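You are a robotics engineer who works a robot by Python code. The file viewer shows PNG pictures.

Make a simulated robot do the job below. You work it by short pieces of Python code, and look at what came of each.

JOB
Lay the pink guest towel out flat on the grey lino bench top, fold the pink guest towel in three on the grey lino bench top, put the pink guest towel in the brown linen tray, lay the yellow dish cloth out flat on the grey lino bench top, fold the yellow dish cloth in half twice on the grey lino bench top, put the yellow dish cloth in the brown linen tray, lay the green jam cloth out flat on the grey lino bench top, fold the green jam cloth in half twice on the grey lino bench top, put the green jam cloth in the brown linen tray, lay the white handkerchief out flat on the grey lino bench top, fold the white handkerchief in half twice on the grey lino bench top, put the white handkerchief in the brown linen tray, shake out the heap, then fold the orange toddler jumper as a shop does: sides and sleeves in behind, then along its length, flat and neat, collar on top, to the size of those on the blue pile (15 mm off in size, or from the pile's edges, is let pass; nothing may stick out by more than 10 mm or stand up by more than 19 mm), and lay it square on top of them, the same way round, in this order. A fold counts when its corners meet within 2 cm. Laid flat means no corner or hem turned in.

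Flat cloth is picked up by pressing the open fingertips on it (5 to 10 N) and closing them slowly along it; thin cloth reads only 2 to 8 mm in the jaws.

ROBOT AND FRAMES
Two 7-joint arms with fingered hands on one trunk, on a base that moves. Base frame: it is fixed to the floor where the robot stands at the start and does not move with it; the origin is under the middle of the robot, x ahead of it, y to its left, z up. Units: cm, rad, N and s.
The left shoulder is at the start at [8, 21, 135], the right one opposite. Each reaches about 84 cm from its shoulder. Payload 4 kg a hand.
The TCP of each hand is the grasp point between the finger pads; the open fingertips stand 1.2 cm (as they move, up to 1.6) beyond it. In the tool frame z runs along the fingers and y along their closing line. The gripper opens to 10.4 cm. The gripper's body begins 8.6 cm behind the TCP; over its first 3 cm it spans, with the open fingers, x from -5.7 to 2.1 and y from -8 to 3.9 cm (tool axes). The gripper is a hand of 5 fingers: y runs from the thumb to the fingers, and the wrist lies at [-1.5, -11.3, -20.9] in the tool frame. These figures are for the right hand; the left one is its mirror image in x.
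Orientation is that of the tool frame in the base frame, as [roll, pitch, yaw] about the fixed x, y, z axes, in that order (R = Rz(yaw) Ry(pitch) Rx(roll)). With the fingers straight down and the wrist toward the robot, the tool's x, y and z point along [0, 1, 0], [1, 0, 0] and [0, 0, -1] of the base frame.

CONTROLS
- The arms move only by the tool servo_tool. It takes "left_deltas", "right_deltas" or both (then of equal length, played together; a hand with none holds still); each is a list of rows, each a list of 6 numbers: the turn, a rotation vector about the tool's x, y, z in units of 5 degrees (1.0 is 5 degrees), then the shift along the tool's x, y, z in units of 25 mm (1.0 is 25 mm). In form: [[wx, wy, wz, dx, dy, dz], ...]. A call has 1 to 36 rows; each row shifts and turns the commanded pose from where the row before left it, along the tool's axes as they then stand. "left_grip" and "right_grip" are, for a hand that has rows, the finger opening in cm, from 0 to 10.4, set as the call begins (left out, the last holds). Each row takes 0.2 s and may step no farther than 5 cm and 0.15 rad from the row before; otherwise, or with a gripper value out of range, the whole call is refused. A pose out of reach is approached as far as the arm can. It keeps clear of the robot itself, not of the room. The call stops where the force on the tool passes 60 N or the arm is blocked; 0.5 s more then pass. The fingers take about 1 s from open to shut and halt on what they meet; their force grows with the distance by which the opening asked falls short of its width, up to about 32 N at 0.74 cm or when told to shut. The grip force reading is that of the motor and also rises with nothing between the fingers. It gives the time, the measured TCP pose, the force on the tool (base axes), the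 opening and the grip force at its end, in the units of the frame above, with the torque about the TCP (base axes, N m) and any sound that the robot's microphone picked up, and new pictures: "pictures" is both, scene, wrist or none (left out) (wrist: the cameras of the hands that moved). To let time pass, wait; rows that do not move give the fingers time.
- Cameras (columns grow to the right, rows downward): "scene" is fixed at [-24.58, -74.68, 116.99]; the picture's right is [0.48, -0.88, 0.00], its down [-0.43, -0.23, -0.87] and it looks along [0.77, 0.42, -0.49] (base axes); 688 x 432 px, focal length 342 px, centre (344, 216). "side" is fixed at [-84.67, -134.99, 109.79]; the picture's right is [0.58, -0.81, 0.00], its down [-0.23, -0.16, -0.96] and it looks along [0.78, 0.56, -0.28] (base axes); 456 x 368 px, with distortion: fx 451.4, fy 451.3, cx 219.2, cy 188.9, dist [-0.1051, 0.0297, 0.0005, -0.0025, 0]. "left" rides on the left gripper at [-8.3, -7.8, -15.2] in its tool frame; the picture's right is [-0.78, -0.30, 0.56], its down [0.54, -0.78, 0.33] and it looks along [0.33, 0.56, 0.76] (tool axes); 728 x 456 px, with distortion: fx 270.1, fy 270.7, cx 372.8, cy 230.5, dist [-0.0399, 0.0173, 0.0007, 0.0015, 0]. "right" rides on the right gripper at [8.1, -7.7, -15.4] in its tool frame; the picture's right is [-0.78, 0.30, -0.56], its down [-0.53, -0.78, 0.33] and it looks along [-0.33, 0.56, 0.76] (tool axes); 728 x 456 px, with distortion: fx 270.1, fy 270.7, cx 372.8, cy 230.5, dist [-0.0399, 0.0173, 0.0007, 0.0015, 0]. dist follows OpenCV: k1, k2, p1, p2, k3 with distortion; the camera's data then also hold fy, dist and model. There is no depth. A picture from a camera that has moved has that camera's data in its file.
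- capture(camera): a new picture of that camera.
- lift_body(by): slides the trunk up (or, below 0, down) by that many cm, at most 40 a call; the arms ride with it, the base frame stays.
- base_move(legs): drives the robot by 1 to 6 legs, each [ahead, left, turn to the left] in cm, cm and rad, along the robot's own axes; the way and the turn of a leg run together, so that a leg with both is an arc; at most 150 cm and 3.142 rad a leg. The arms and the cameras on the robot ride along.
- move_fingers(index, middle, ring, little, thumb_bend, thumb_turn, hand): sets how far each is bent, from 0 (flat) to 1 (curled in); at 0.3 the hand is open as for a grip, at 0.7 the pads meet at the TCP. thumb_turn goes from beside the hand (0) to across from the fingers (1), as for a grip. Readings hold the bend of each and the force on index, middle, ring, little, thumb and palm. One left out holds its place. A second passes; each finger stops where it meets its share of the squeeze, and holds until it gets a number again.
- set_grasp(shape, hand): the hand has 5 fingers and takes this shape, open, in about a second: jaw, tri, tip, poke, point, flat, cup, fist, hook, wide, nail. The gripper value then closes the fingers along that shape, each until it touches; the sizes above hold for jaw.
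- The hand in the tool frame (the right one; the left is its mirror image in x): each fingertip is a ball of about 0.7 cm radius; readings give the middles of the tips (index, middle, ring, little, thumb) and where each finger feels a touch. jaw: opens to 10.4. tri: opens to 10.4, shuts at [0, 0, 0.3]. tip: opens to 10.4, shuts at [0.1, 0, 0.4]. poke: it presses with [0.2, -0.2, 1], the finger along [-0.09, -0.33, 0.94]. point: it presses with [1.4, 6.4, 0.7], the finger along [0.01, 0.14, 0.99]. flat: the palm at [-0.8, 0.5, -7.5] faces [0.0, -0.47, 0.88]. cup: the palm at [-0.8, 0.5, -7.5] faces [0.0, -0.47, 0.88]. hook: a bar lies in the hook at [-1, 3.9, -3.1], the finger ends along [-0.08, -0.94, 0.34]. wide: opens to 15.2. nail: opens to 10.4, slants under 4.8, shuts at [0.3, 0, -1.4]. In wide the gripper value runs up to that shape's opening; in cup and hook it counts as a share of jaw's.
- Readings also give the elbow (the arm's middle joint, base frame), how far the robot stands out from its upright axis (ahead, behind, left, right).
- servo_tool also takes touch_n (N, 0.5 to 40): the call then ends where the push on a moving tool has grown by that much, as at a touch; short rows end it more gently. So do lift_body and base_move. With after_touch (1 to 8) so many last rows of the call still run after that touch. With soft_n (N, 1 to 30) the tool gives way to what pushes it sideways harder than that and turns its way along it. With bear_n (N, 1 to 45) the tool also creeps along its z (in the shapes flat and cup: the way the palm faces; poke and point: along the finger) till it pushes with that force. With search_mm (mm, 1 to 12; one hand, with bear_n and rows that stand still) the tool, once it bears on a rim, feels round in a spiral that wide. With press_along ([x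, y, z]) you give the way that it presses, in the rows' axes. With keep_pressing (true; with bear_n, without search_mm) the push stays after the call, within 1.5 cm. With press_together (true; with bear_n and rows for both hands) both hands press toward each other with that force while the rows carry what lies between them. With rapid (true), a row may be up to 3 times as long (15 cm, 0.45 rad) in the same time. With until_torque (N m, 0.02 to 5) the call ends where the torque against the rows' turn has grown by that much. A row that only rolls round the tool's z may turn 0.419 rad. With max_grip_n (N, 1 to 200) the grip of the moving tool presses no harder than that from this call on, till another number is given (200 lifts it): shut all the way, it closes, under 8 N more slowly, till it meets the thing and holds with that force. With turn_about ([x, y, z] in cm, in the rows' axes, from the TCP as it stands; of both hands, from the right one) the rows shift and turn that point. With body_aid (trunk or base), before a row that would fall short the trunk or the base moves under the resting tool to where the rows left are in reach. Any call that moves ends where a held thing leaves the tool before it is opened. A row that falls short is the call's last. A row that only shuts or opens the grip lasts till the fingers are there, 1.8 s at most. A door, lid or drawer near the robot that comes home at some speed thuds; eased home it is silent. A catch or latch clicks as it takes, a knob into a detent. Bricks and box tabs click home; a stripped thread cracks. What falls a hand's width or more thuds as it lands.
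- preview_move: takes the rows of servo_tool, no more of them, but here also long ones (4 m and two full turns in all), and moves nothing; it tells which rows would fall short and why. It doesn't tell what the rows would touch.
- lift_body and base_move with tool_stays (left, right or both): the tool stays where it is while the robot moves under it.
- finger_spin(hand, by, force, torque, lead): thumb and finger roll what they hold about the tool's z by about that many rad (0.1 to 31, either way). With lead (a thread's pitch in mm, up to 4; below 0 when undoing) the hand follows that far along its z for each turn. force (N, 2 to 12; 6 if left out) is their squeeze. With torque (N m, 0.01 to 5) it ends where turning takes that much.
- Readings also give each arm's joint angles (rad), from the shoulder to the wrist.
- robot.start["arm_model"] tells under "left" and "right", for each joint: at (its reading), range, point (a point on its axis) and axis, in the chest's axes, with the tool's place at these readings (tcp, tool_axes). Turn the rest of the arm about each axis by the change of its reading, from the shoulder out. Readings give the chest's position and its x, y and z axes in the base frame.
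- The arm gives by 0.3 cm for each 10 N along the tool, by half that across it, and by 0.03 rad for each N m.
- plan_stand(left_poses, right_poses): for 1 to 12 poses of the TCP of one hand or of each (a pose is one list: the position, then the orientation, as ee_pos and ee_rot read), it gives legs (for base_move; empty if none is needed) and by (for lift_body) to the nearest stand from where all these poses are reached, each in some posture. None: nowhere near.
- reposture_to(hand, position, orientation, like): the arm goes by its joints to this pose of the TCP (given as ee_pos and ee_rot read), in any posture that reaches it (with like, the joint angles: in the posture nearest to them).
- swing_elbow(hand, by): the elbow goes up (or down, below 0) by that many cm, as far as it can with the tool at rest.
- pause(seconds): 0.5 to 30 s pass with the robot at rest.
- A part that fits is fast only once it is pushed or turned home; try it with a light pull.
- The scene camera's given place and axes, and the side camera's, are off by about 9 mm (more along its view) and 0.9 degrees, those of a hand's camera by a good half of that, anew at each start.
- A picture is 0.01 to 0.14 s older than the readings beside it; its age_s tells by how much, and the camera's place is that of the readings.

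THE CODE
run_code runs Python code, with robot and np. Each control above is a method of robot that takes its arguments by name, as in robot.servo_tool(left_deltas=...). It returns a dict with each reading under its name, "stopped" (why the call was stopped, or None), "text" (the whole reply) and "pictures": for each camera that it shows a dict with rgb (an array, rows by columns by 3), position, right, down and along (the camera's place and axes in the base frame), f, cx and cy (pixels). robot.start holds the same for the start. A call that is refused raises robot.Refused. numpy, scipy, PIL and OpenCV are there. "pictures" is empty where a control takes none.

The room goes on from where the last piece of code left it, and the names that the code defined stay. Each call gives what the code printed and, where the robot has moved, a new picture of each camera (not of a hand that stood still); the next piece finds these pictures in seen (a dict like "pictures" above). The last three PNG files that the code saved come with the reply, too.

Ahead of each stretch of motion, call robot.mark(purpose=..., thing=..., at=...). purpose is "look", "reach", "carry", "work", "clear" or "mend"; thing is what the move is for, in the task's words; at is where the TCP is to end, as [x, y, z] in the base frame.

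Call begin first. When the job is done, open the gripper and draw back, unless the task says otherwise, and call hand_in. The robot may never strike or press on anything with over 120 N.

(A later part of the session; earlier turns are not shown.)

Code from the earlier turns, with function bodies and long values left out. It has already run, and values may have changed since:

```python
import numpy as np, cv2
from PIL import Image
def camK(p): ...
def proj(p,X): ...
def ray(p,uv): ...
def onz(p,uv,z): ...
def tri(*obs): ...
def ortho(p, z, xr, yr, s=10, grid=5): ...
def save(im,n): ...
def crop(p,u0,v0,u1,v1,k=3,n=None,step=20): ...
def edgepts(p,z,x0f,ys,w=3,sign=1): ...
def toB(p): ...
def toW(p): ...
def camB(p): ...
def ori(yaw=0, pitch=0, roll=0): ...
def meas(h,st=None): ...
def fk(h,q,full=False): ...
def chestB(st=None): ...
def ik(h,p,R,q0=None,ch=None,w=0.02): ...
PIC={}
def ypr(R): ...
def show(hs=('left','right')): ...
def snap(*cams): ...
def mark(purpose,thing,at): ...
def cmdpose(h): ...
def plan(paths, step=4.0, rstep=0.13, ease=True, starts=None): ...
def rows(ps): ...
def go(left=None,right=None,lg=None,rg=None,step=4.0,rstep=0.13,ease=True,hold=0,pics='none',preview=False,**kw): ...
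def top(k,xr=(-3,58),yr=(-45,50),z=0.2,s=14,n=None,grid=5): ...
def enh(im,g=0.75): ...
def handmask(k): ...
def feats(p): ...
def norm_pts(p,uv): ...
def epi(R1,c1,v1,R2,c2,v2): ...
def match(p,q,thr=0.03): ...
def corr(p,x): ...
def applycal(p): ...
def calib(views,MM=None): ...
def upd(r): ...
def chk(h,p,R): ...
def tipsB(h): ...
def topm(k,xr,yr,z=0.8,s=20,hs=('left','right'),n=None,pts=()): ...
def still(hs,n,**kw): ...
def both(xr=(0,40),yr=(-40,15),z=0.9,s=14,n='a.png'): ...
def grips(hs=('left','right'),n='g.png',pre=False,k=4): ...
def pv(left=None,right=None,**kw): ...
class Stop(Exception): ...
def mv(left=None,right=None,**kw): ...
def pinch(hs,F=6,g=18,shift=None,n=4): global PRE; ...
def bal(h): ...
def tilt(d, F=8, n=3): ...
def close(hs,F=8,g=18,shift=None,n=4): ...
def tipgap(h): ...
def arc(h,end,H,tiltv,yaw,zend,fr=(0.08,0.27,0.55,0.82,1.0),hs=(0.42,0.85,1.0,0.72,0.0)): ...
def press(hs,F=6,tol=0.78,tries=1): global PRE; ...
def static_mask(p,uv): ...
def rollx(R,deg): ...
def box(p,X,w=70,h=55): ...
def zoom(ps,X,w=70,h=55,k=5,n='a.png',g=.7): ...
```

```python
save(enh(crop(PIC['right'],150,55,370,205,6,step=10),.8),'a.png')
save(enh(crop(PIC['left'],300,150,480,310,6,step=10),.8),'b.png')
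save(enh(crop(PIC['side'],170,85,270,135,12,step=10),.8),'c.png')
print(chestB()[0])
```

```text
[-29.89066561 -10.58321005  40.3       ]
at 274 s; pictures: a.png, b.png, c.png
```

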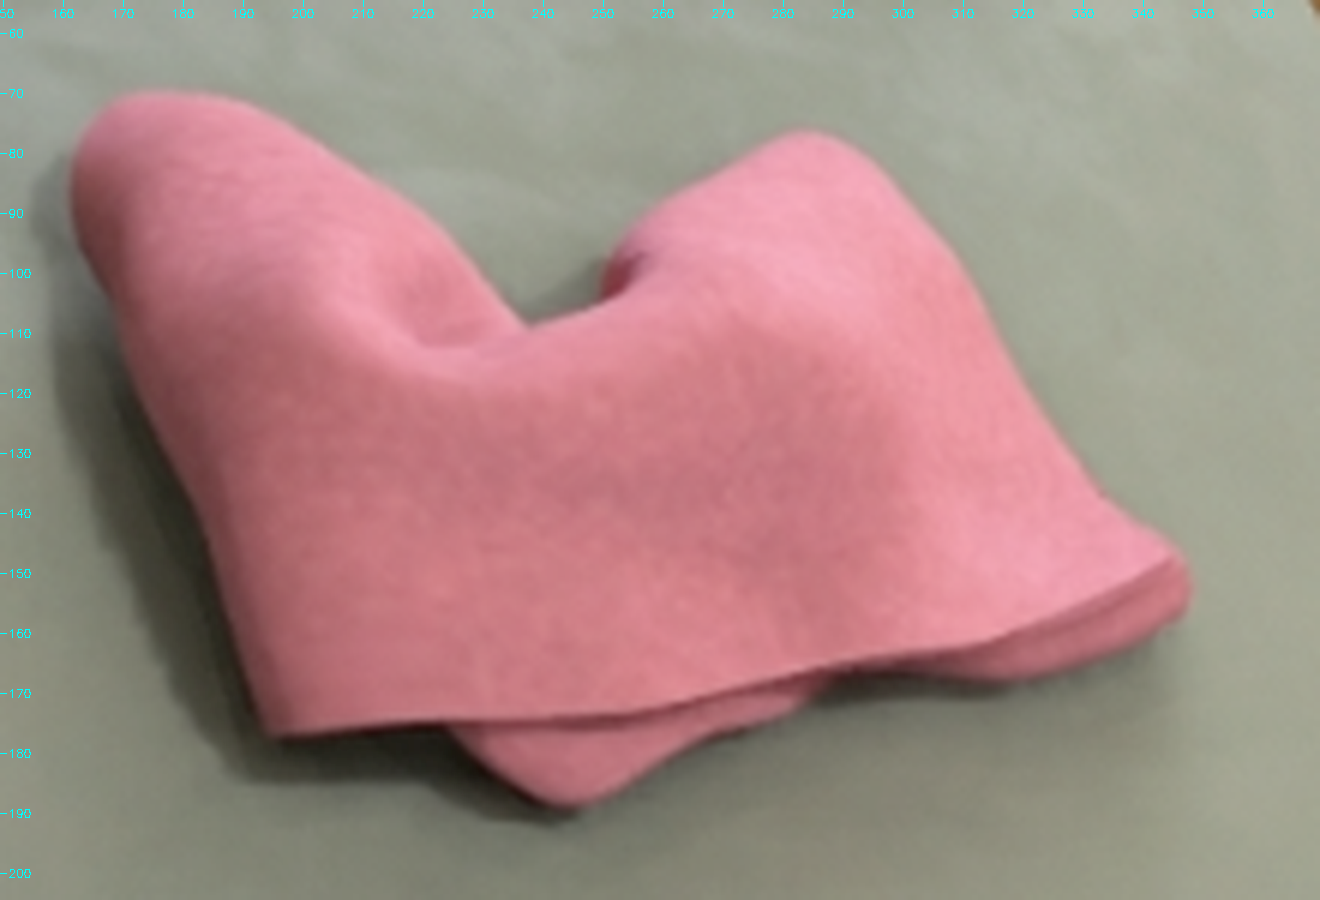

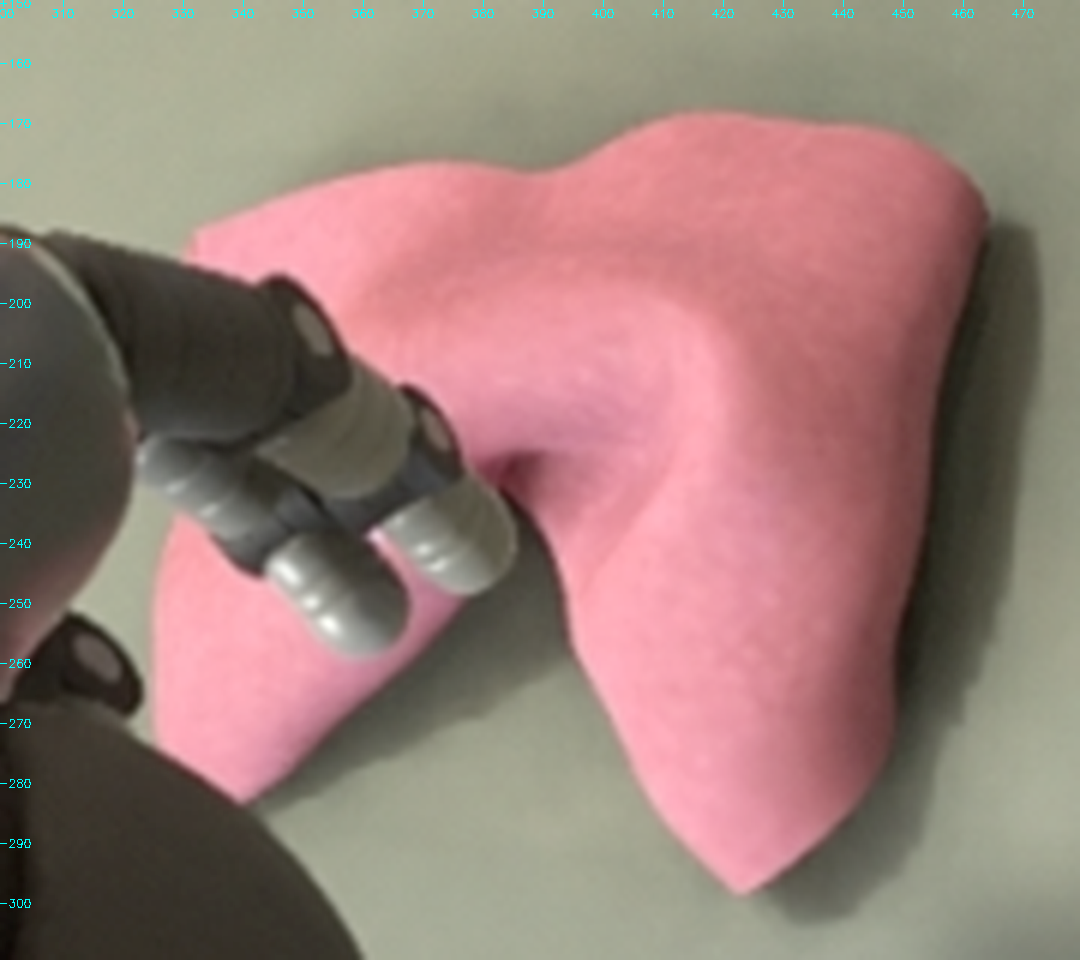

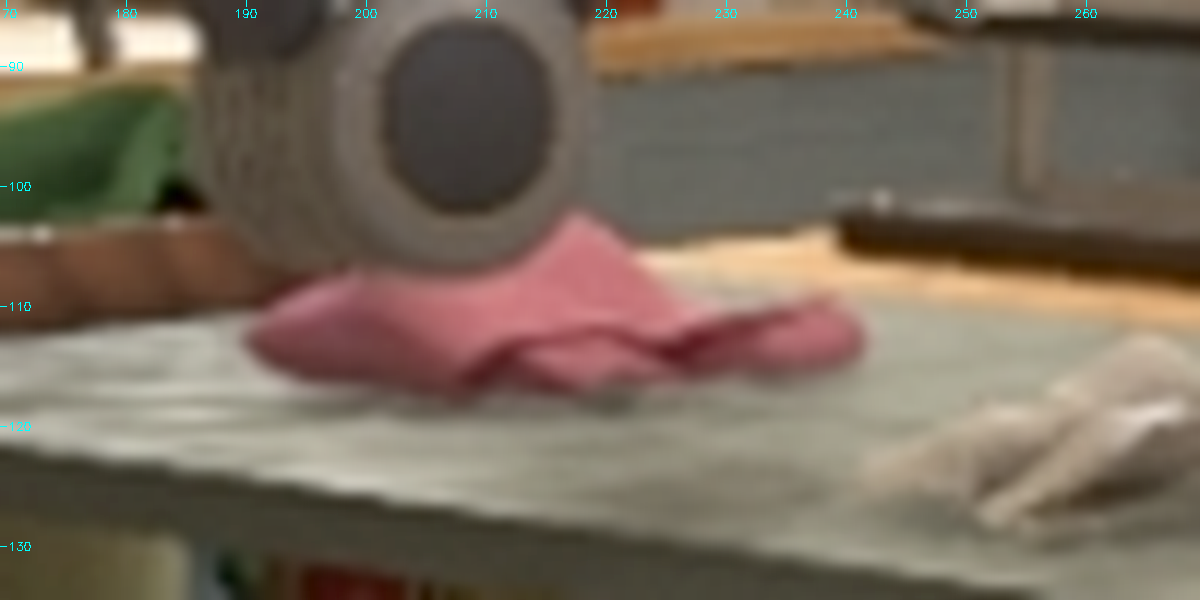

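```python
P0={k:PIC[k] for k in PIC}
mark('mend','pink guest towel',[29,-22,8])
mv(left=[([15.3,-12,10],ori(-88,-10))],right=[([24,-27,12.5],ori(60,12)),([29,-22.5,8],ori(80,25))],lg=3.5,rg=3.5)
show(); snap('left','right','side','scene')
zoom([PIC['right']],[23,-15,3],150,90,4,'a.png',.8)
zoom([PIC['left']],[20,-13,3],120,100,4,'b.png',.8)
print(tipsB('left').round(1)); print(tipsB('right').round(1))
```

```text
left p [ 15.04 -11.84   9.98] ypr [-88.1 -10.3  -0.2] F [-0.7 -0.1  0.2] gap 3.47 gf 0.0 ff [0.1, 0.0, 0.0, 0.1, 0.1, 0.1] elb [ 1. 19. 23.]
right p [ 29.   -22.48   7.94] ypr [79.7 24.8  0.1] F [ 0.2 -0.1  0.7] gap 3.49 gf 0.1 ff [0.0, 0.0, 0.1, 0.0, 0.0, 0.2] elb [ -2. -36.  18.]
[[ 14.3 -14.2   9.2]
 [ 16.  -14.2   9.1]
 [ 17.6 -12.1  15.5]
 [ 18.7 -12.1  16.1]
 [ 14.9  -9.3  10.1]]
[[ 28.5 -20.1   8.5]
 [ 30.3 -20.3   8.7]
 [ 30.9 -25.8  12.7]
 [ 31.9 -26.3  13.3]
 [ 28.6 -24.6   6.7]]
at 276 s; pictures: scene, right, left, side, a.png, b.png
```

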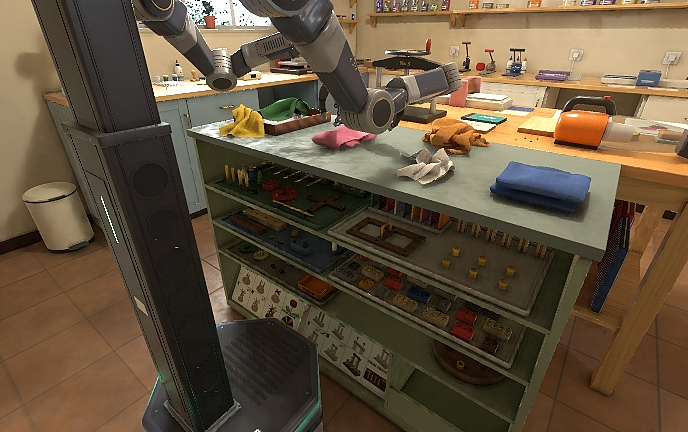

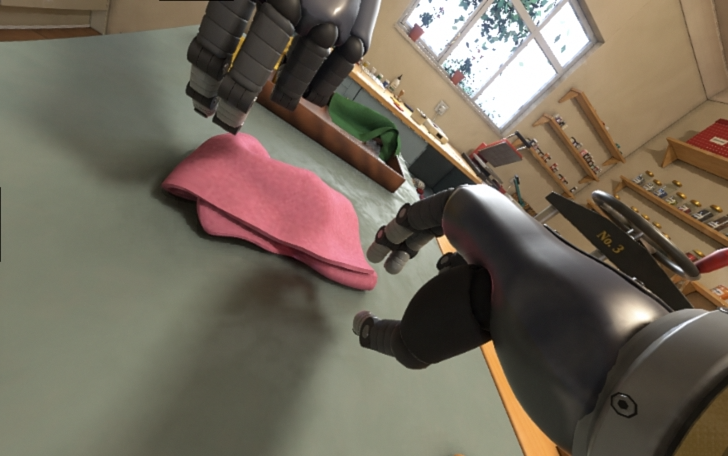

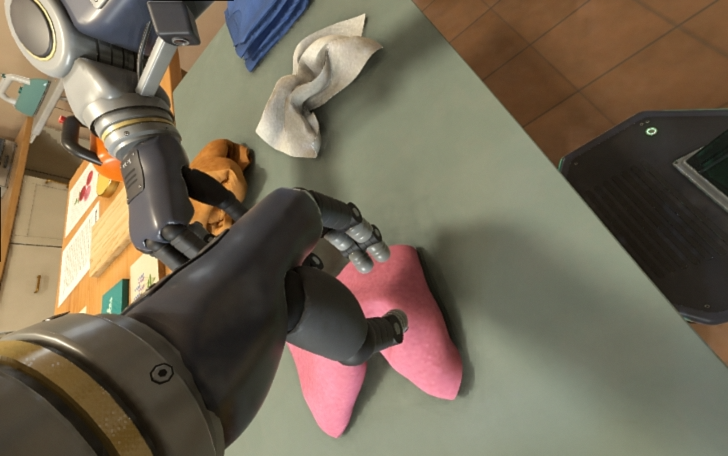

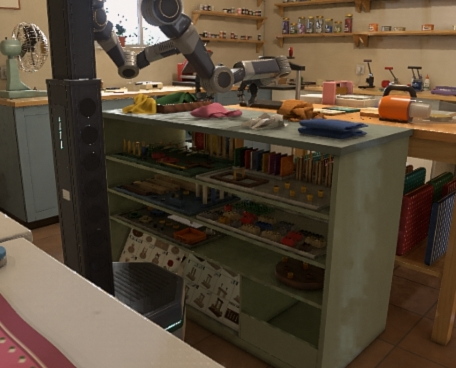

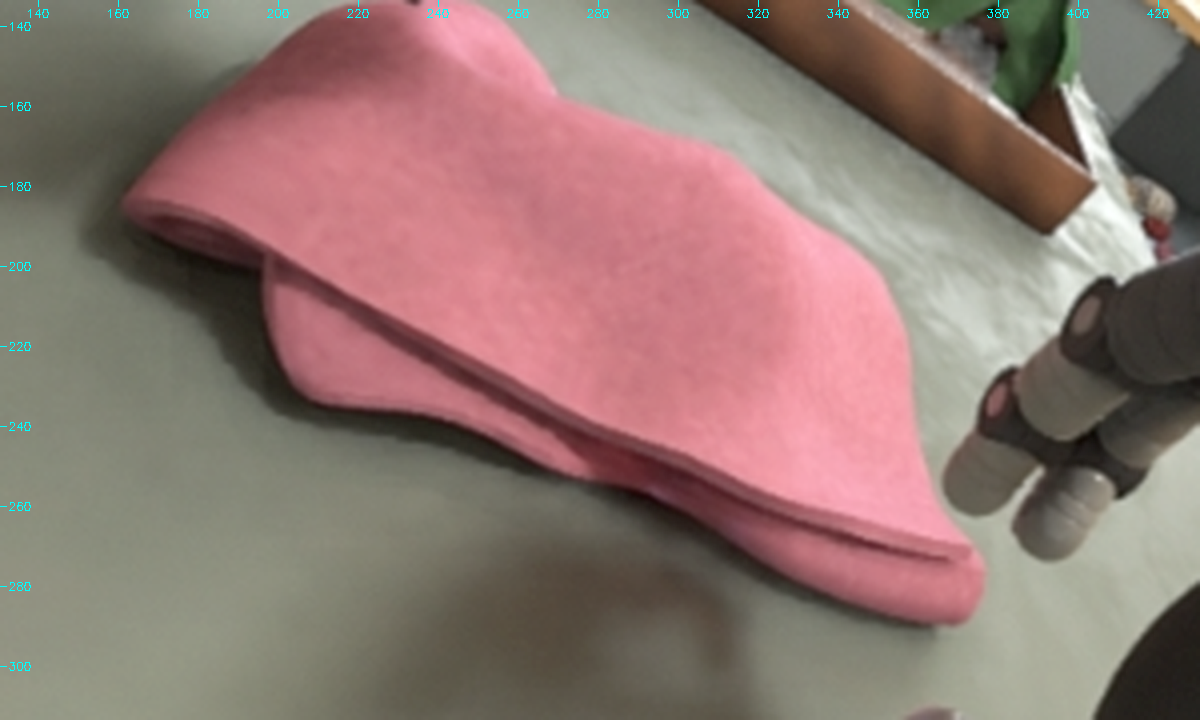

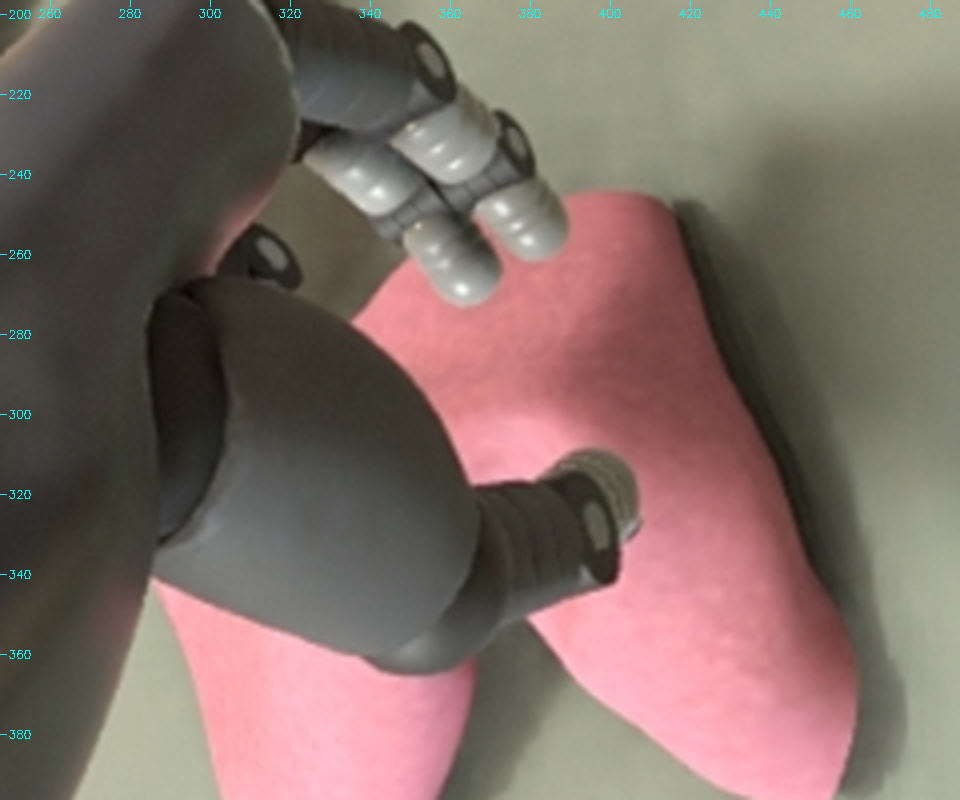

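```python
A=P0['right'];B=PIC['right']
for n,a,b in [('far',(344.5,147),(373,271)),('U',(193.5,177),(161,186)),('lowtip',(244,188),(208,234)),('rollend',(348,155),(376,282))]:
    print(n,*tri((A,a),(B,b)))
def curve3(pa,ca,pb,cb,n=12):
    # match two image polylines by closest rays
    ca=np.array(ca,float);cb=np.array(cb,float)
    def dens(c,m):
        s=np.r_[0,np.cumsum(np.linalg.norm(np.diff(c,axis=0),axis=1))]; u=np.linspace(0,s[-1],m)
        return np.c_[np.interp(u,s,c[:,0]),np.interp(u,s,c[:,1])]
    out=[]
    D=dens(cb,200)
    for a in dens(ca,n):
        best=min(((tri((pa,a),(pb,b))) for b in D),key=lambda t:t[1][0]); out.append(best[0])
    return np.array(out)
hemA=[(200,176),(222,174),(250,173),(270,169),(288,165),(312,161),(330,154),(344.5,147)]
hemB=[(161,186),(172,183),(185,187),(200,196),(230,213),(260,231),(280,241),(300,248),(330,261),(355,269),(373,271)]
print(curve3(A,hemA,B,hemB).round(1))
print(A['position'],B['position'])
save(enh(crop(B,140,160,240,240,10,step=10),.6),'a.png')
save(enh(crop(B,260,220,390,300,9,step=10),.7),'b.png')
```

```text
far [ 32.91317062 -16.04134912   3.38178778] [0.0, 0.0]
U [ 13.85133557 -15.25867613   1.56073896] [0.11, 0.11]
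lowtip [ 18.20801825 -17.57373796   1.15773618] [0.07, 0.07]
rollend [ 33.16140739 -17.19790506   3.15272326] [0.13, 0.13]
[[ 14.2 -15.7   2.3]
 [ 15.1 -16.5   3.5]
 [ 16.2 -16.8   3.8]
 [ 17.5 -17.1   3.9]
 [ 18.9 -17.2   3.8]
 [ 20.7 -17.    3.2]
 [ 22.6 -16.8   2.8]
 [ 24.3 -16.9   3. ]
 [ 26.1 -17.1   3.2]
 [ 28.3 -16.8   3. ]
 [ 30.8 -16.3   2.9]
 [ 32.9 -16.    3.4]]
[  6.99623977 -30.30815772  30.80870972] [ 18.44688244 -33.99707684  18.49001925]
at 276 s; pictures: a.png, b.png
```

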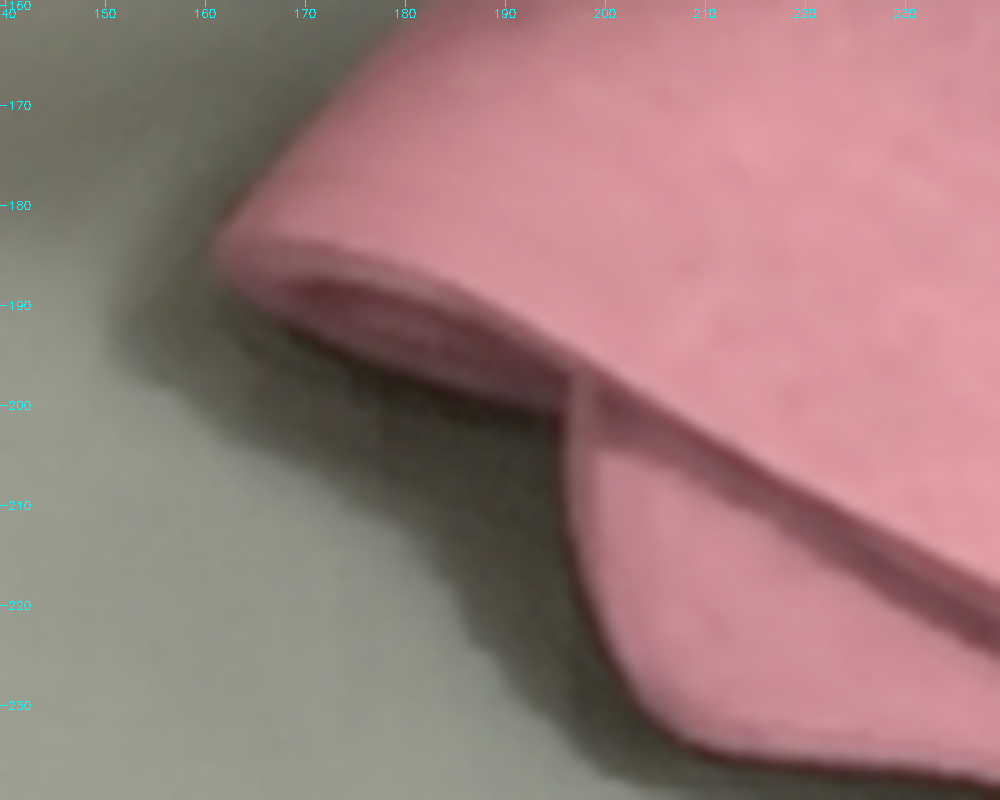

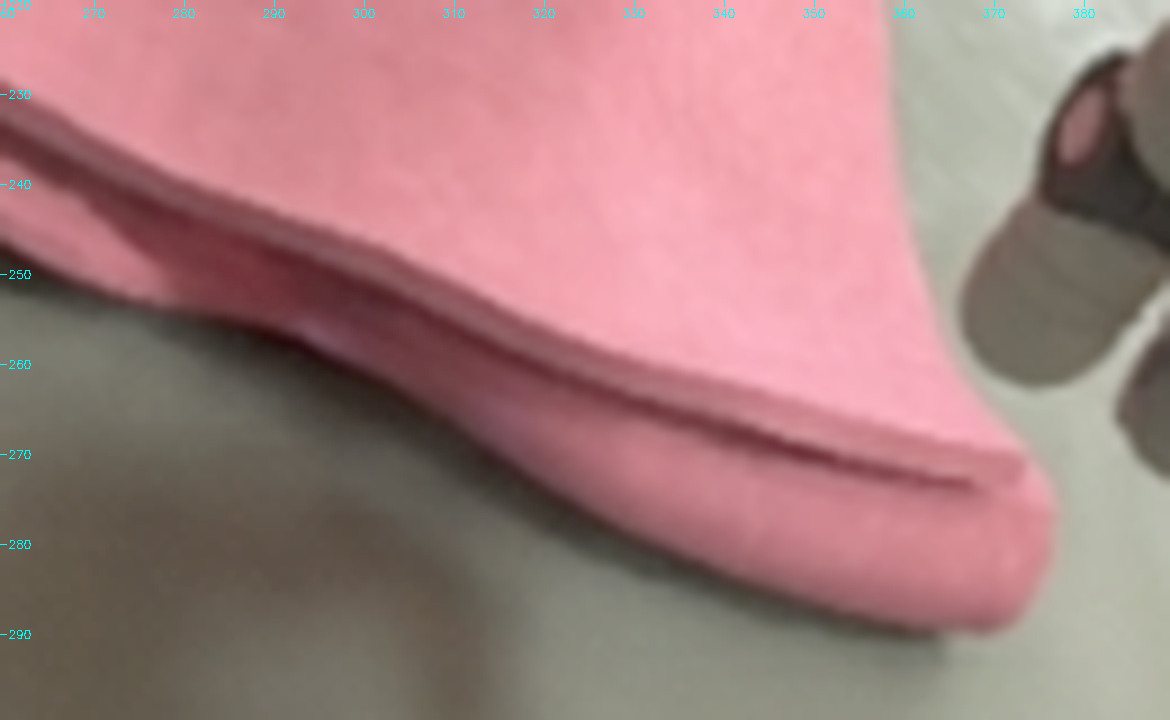

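```python
mark('mend','pink guest towel',[15.9,-14.5,3.7])
R=ori(-90,-30)
mv(left=[([16.0,-16.7,7.4],R),([16.0,-14.7,3.8],R)],lg=4.0,step=2.5)
show(['left']); print(tipsB('left').round(1))
snap('left','right')
save(enh(crop(PIC['right'],130,120,290,250,7,step=10),.65),'a.png')
save(enh(crop(PIC['left'],310,200,490,380,5,step=10),.7),'b.png')
```

```text
left p [ 16.   -14.85   3.74] ypr [-89.8 -30.    0. ] F [ 0.6  0.3 -0.3] gap 4.01 gf 0.1 ff [0.0, 0.0, 0.0, 0.0, 0.0, 0.1] elb [ 4. 11. 25.]
[[ 15.3 -17.1   2. ]
 [ 16.9 -17.    2. ]
 [ 18.5 -17.    8.9]
 [ 19.6 -17.2   9.4]
 [ 16.  -12.2   4.8]]
at 278 s; pictures: scene, left, side, a.png, b.png
```

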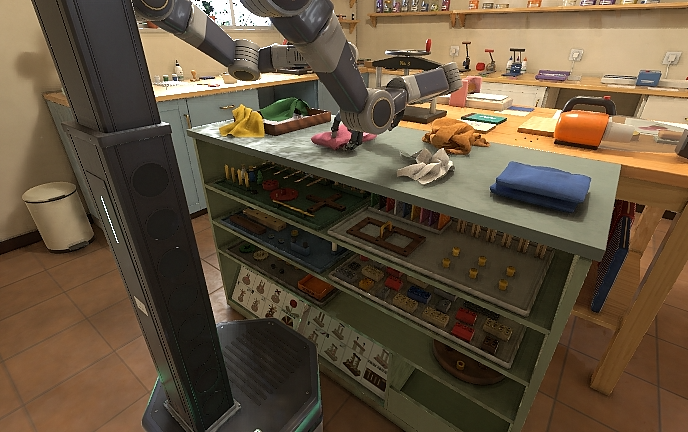

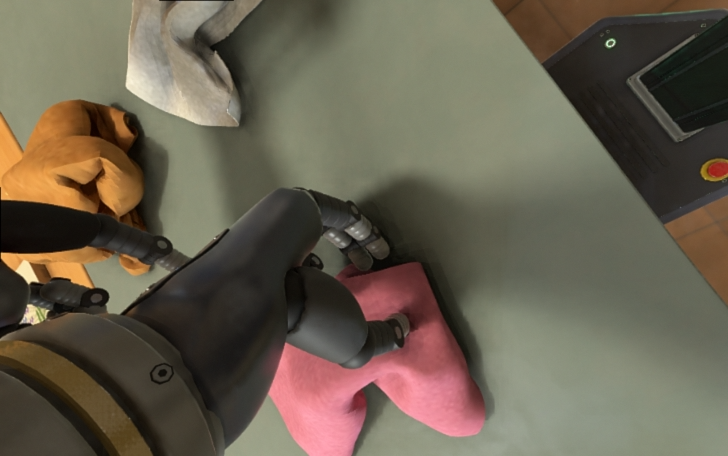

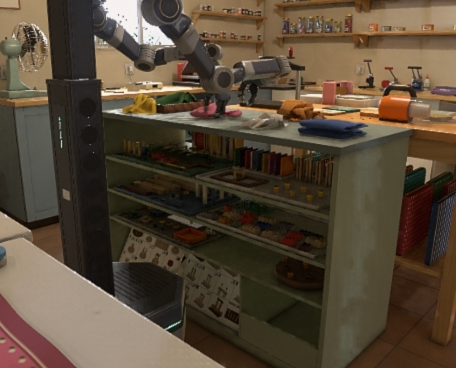

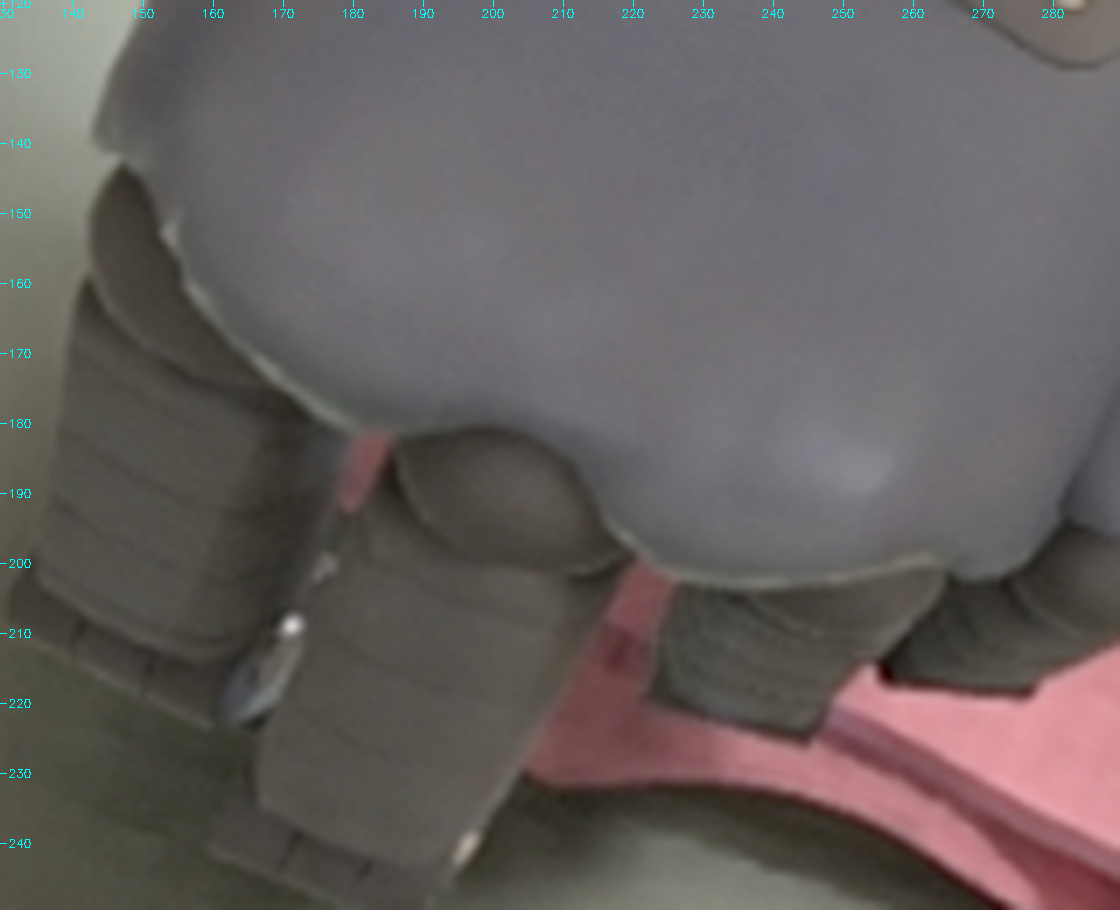

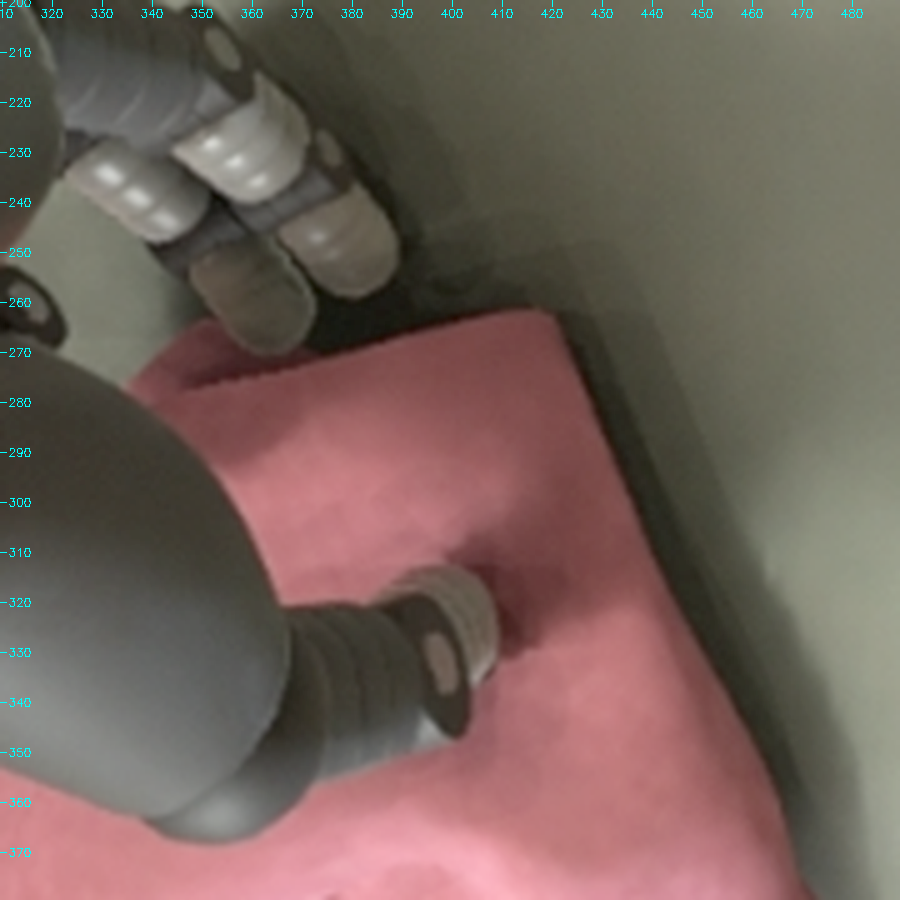

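```python
go(left=[([15.5,-14.4,3.8],R)],lg=0,max_grip_n=5,hold=5,step=0.5)
show(['left']); print(tipgap('left'))
grips(['left'],'b.png',k=4)
```

```text
left p [ 15.55 -14.41   3.68] ypr [-90.4 -30.2  -0.1] F [0.3 0.1 1. ] gap 0.01 gf 5.2 ff [0.0, 0.0, 0.1, 0.1, 0.0, 0.1] elb [ 4. 12. 25.]
[1.72, 1.92]
at 280 s; pictures: scene, left, side, b.png
```

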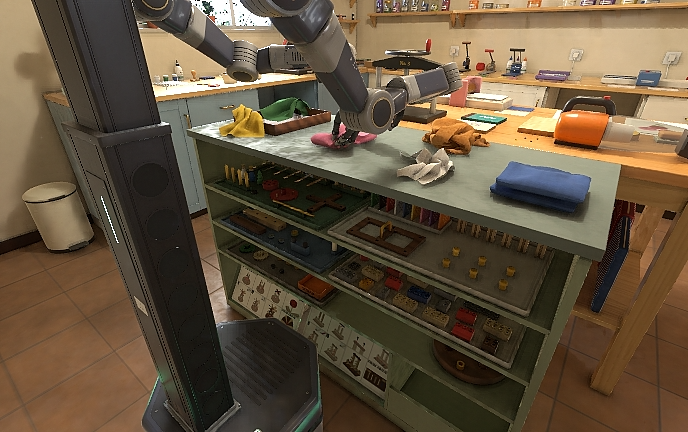

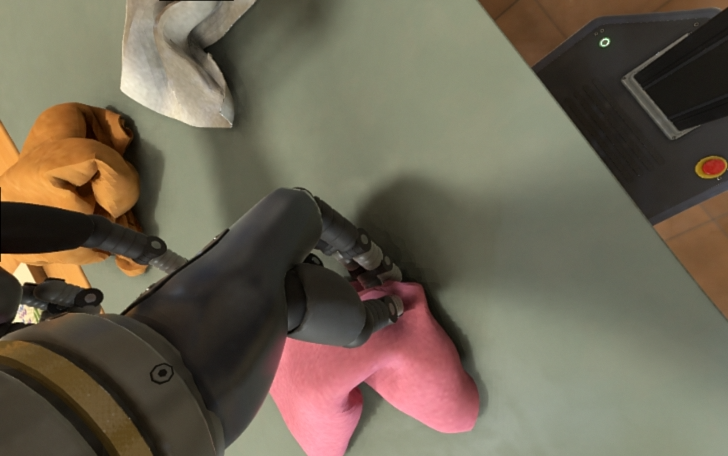

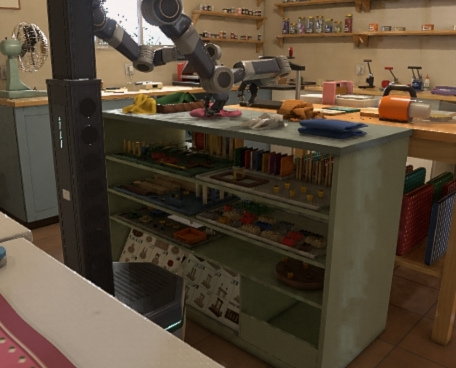

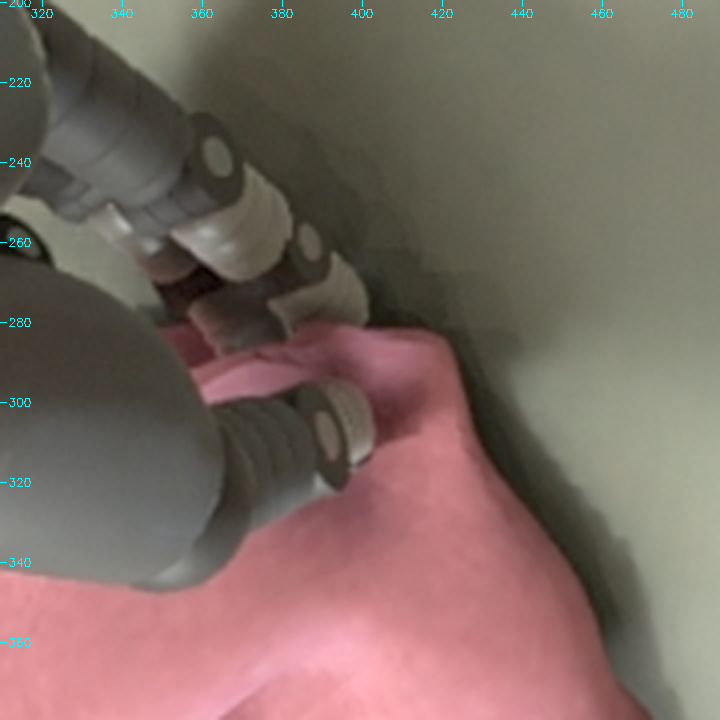

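```python
mark('mend','pink guest towel',[14,-17,12])
mv(left=[([14.3,-15.3,7.5],ori(-90,-27)),([14.0,-17,12],ori(-90,-22))],step=2.5,hold=2)
show(['left']); print(tipgap('left'))
snap('left','right','side','scene')
save(enh(crop(PIC['right'],110,60,420,320,4),.7),'a.png')
save(enh(crop(PIC['left'],280,200,560,456,4),.7),'b.png')
```

```text
left p [ 13.94 -16.95  12.26] ypr [-90.1 -21.7  -0.1] F [ 0.5 -0.7 -0.5] gap 0.01 gf 5.4 ff [0.1, 0.0, 0.0, 0.0, 0.1, 0.0] elb [ 5. 13. 27.]
[1.8, 1.88]
at 281 s; pictures: scene, left, side, a.png, b.png
```

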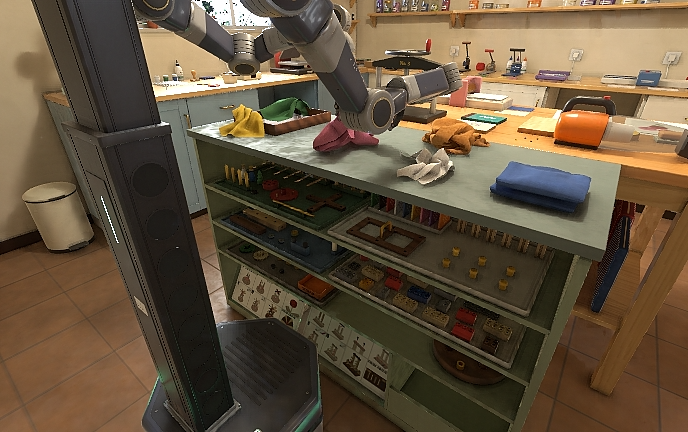

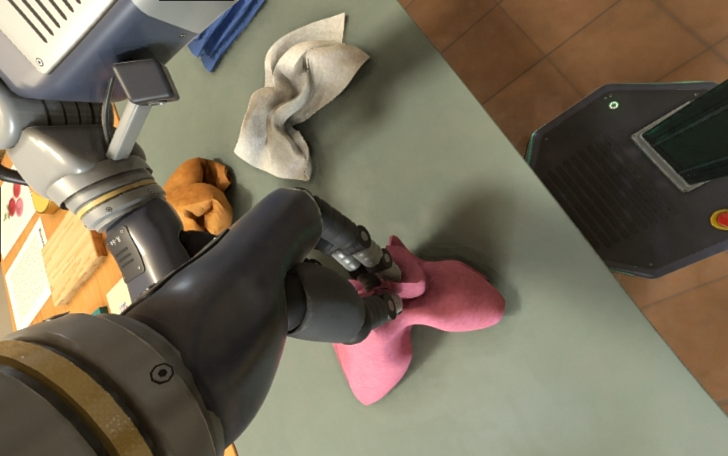

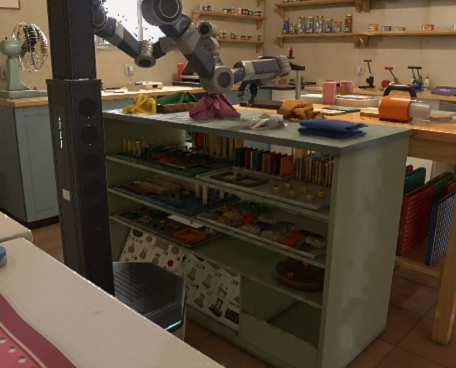

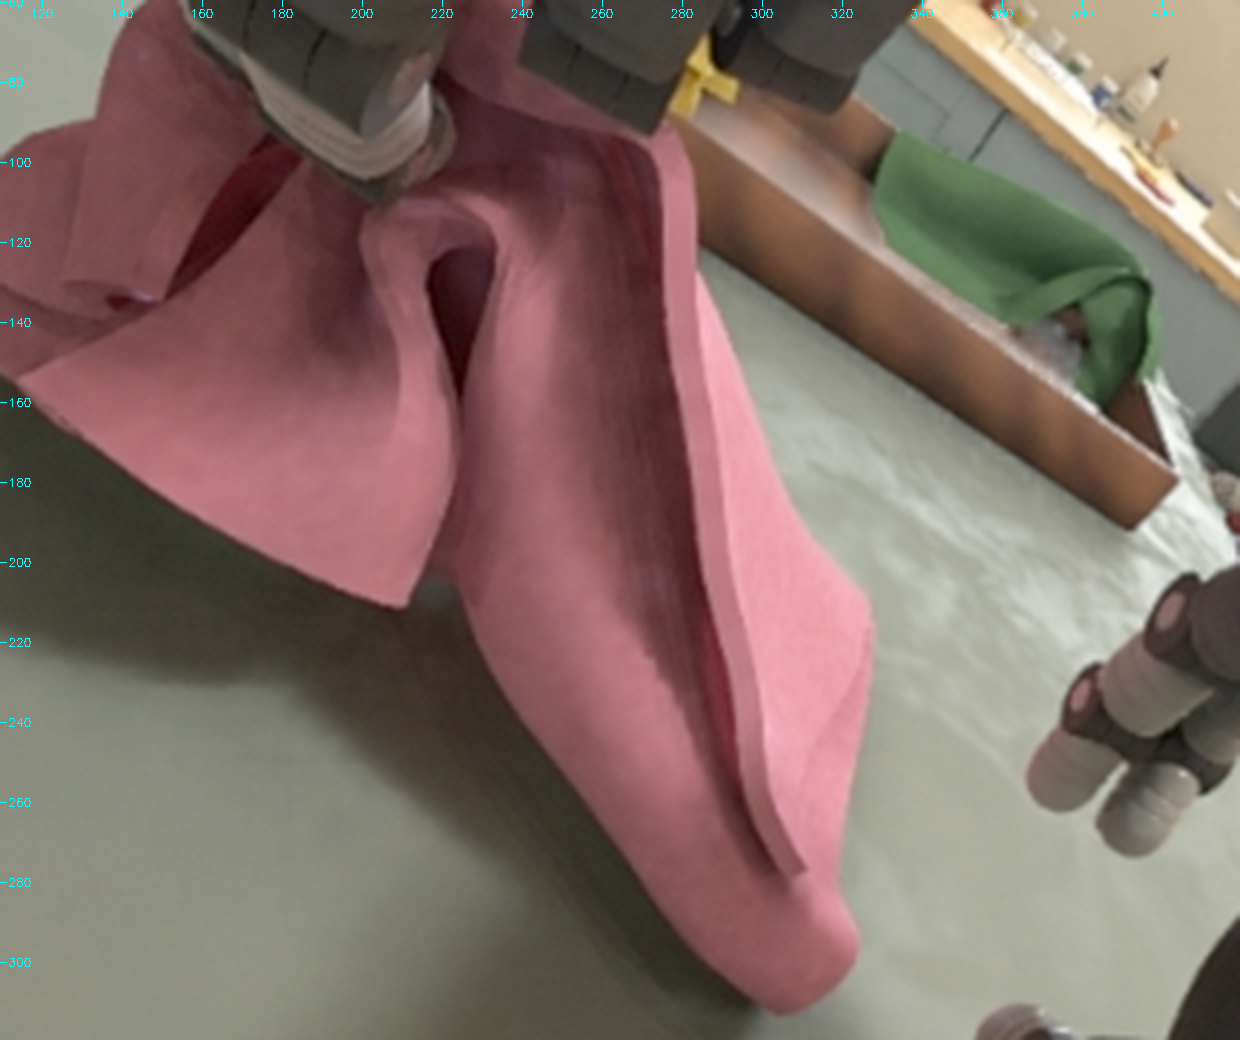

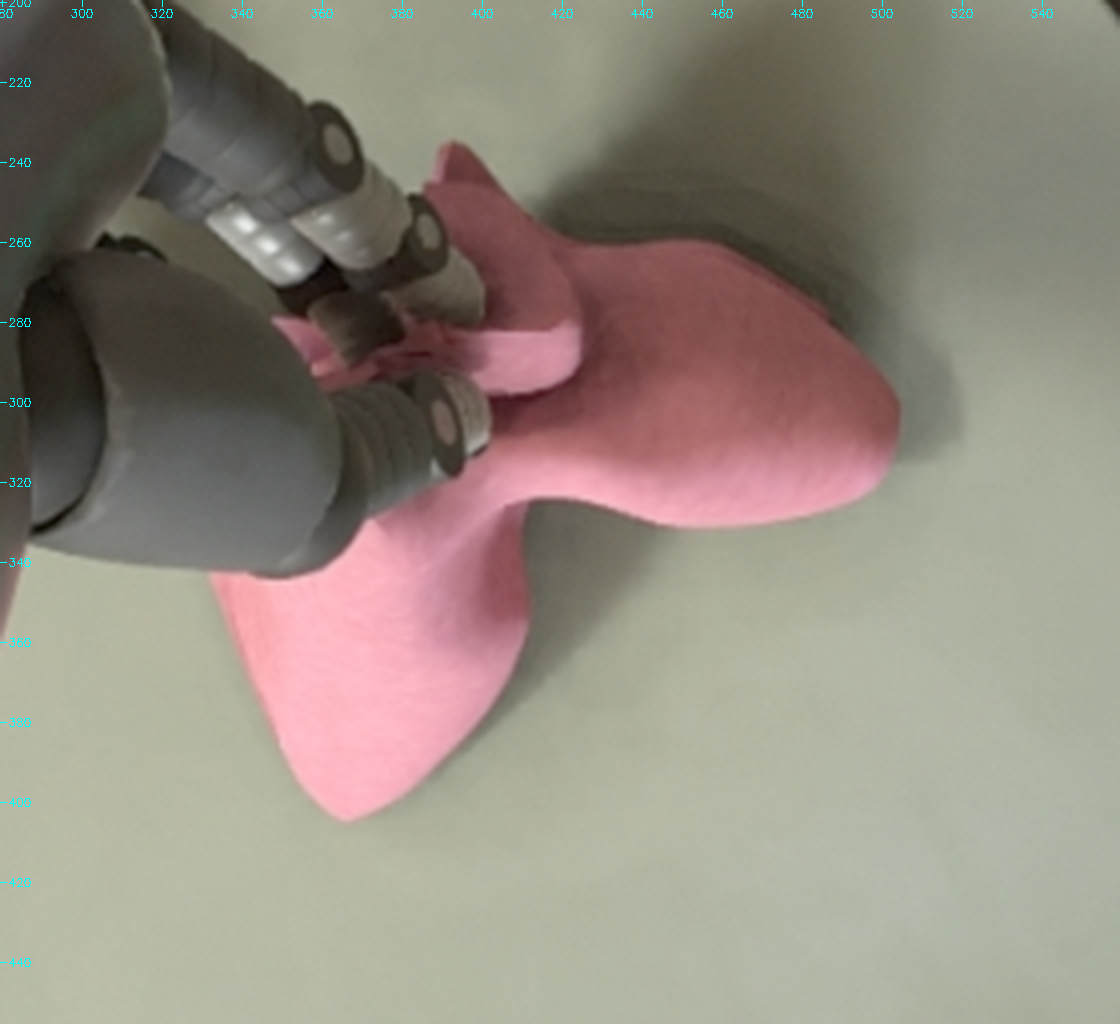

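```python
def overlay(p,pts,u0,v0,u1,v1,k=5,r=0.7,g=0.6):
    im=enh(crop(p,u0,v0,u1,v1,k,step=10 if k>=5 else 20),g)
    for i,t in enumerate(pts):
        uv=proj(p,np.array(t)); d=np.linalg.norm(t-p['position'])
        cv2.circle(im,(int((uv[0]-u0+.5)*k),int((uv[1]-v0+.5)*k)),int(r/d*270*k),(0,255,0) if i%5<4 else (255,255,0),1)
    return im
T=tipsB('left')
save(overlay(PIC['right'],T,110,0,330,170,6),'a.png')
save(overlay(PIC['left'],T,330,220,450,330,9),'b.png')
save(np.hstack([enh(crop(PIC['scene'],300,105,390,165,8),.7),enh(crop(PIC['side'],175,75,265,135,8),.7)]),'c.png')
print(T.round(1))
```

```text
[[ 13.  -17.2  11.5]
 [ 14.7 -17.3  11.5]
 [ 16.5 -18.8  18.4]
 [ 17.6 -19.   18.9]
 [ 13.9 -15.6  12.4]]
at 281 s; pictures: a.png, b.png, c.png
```

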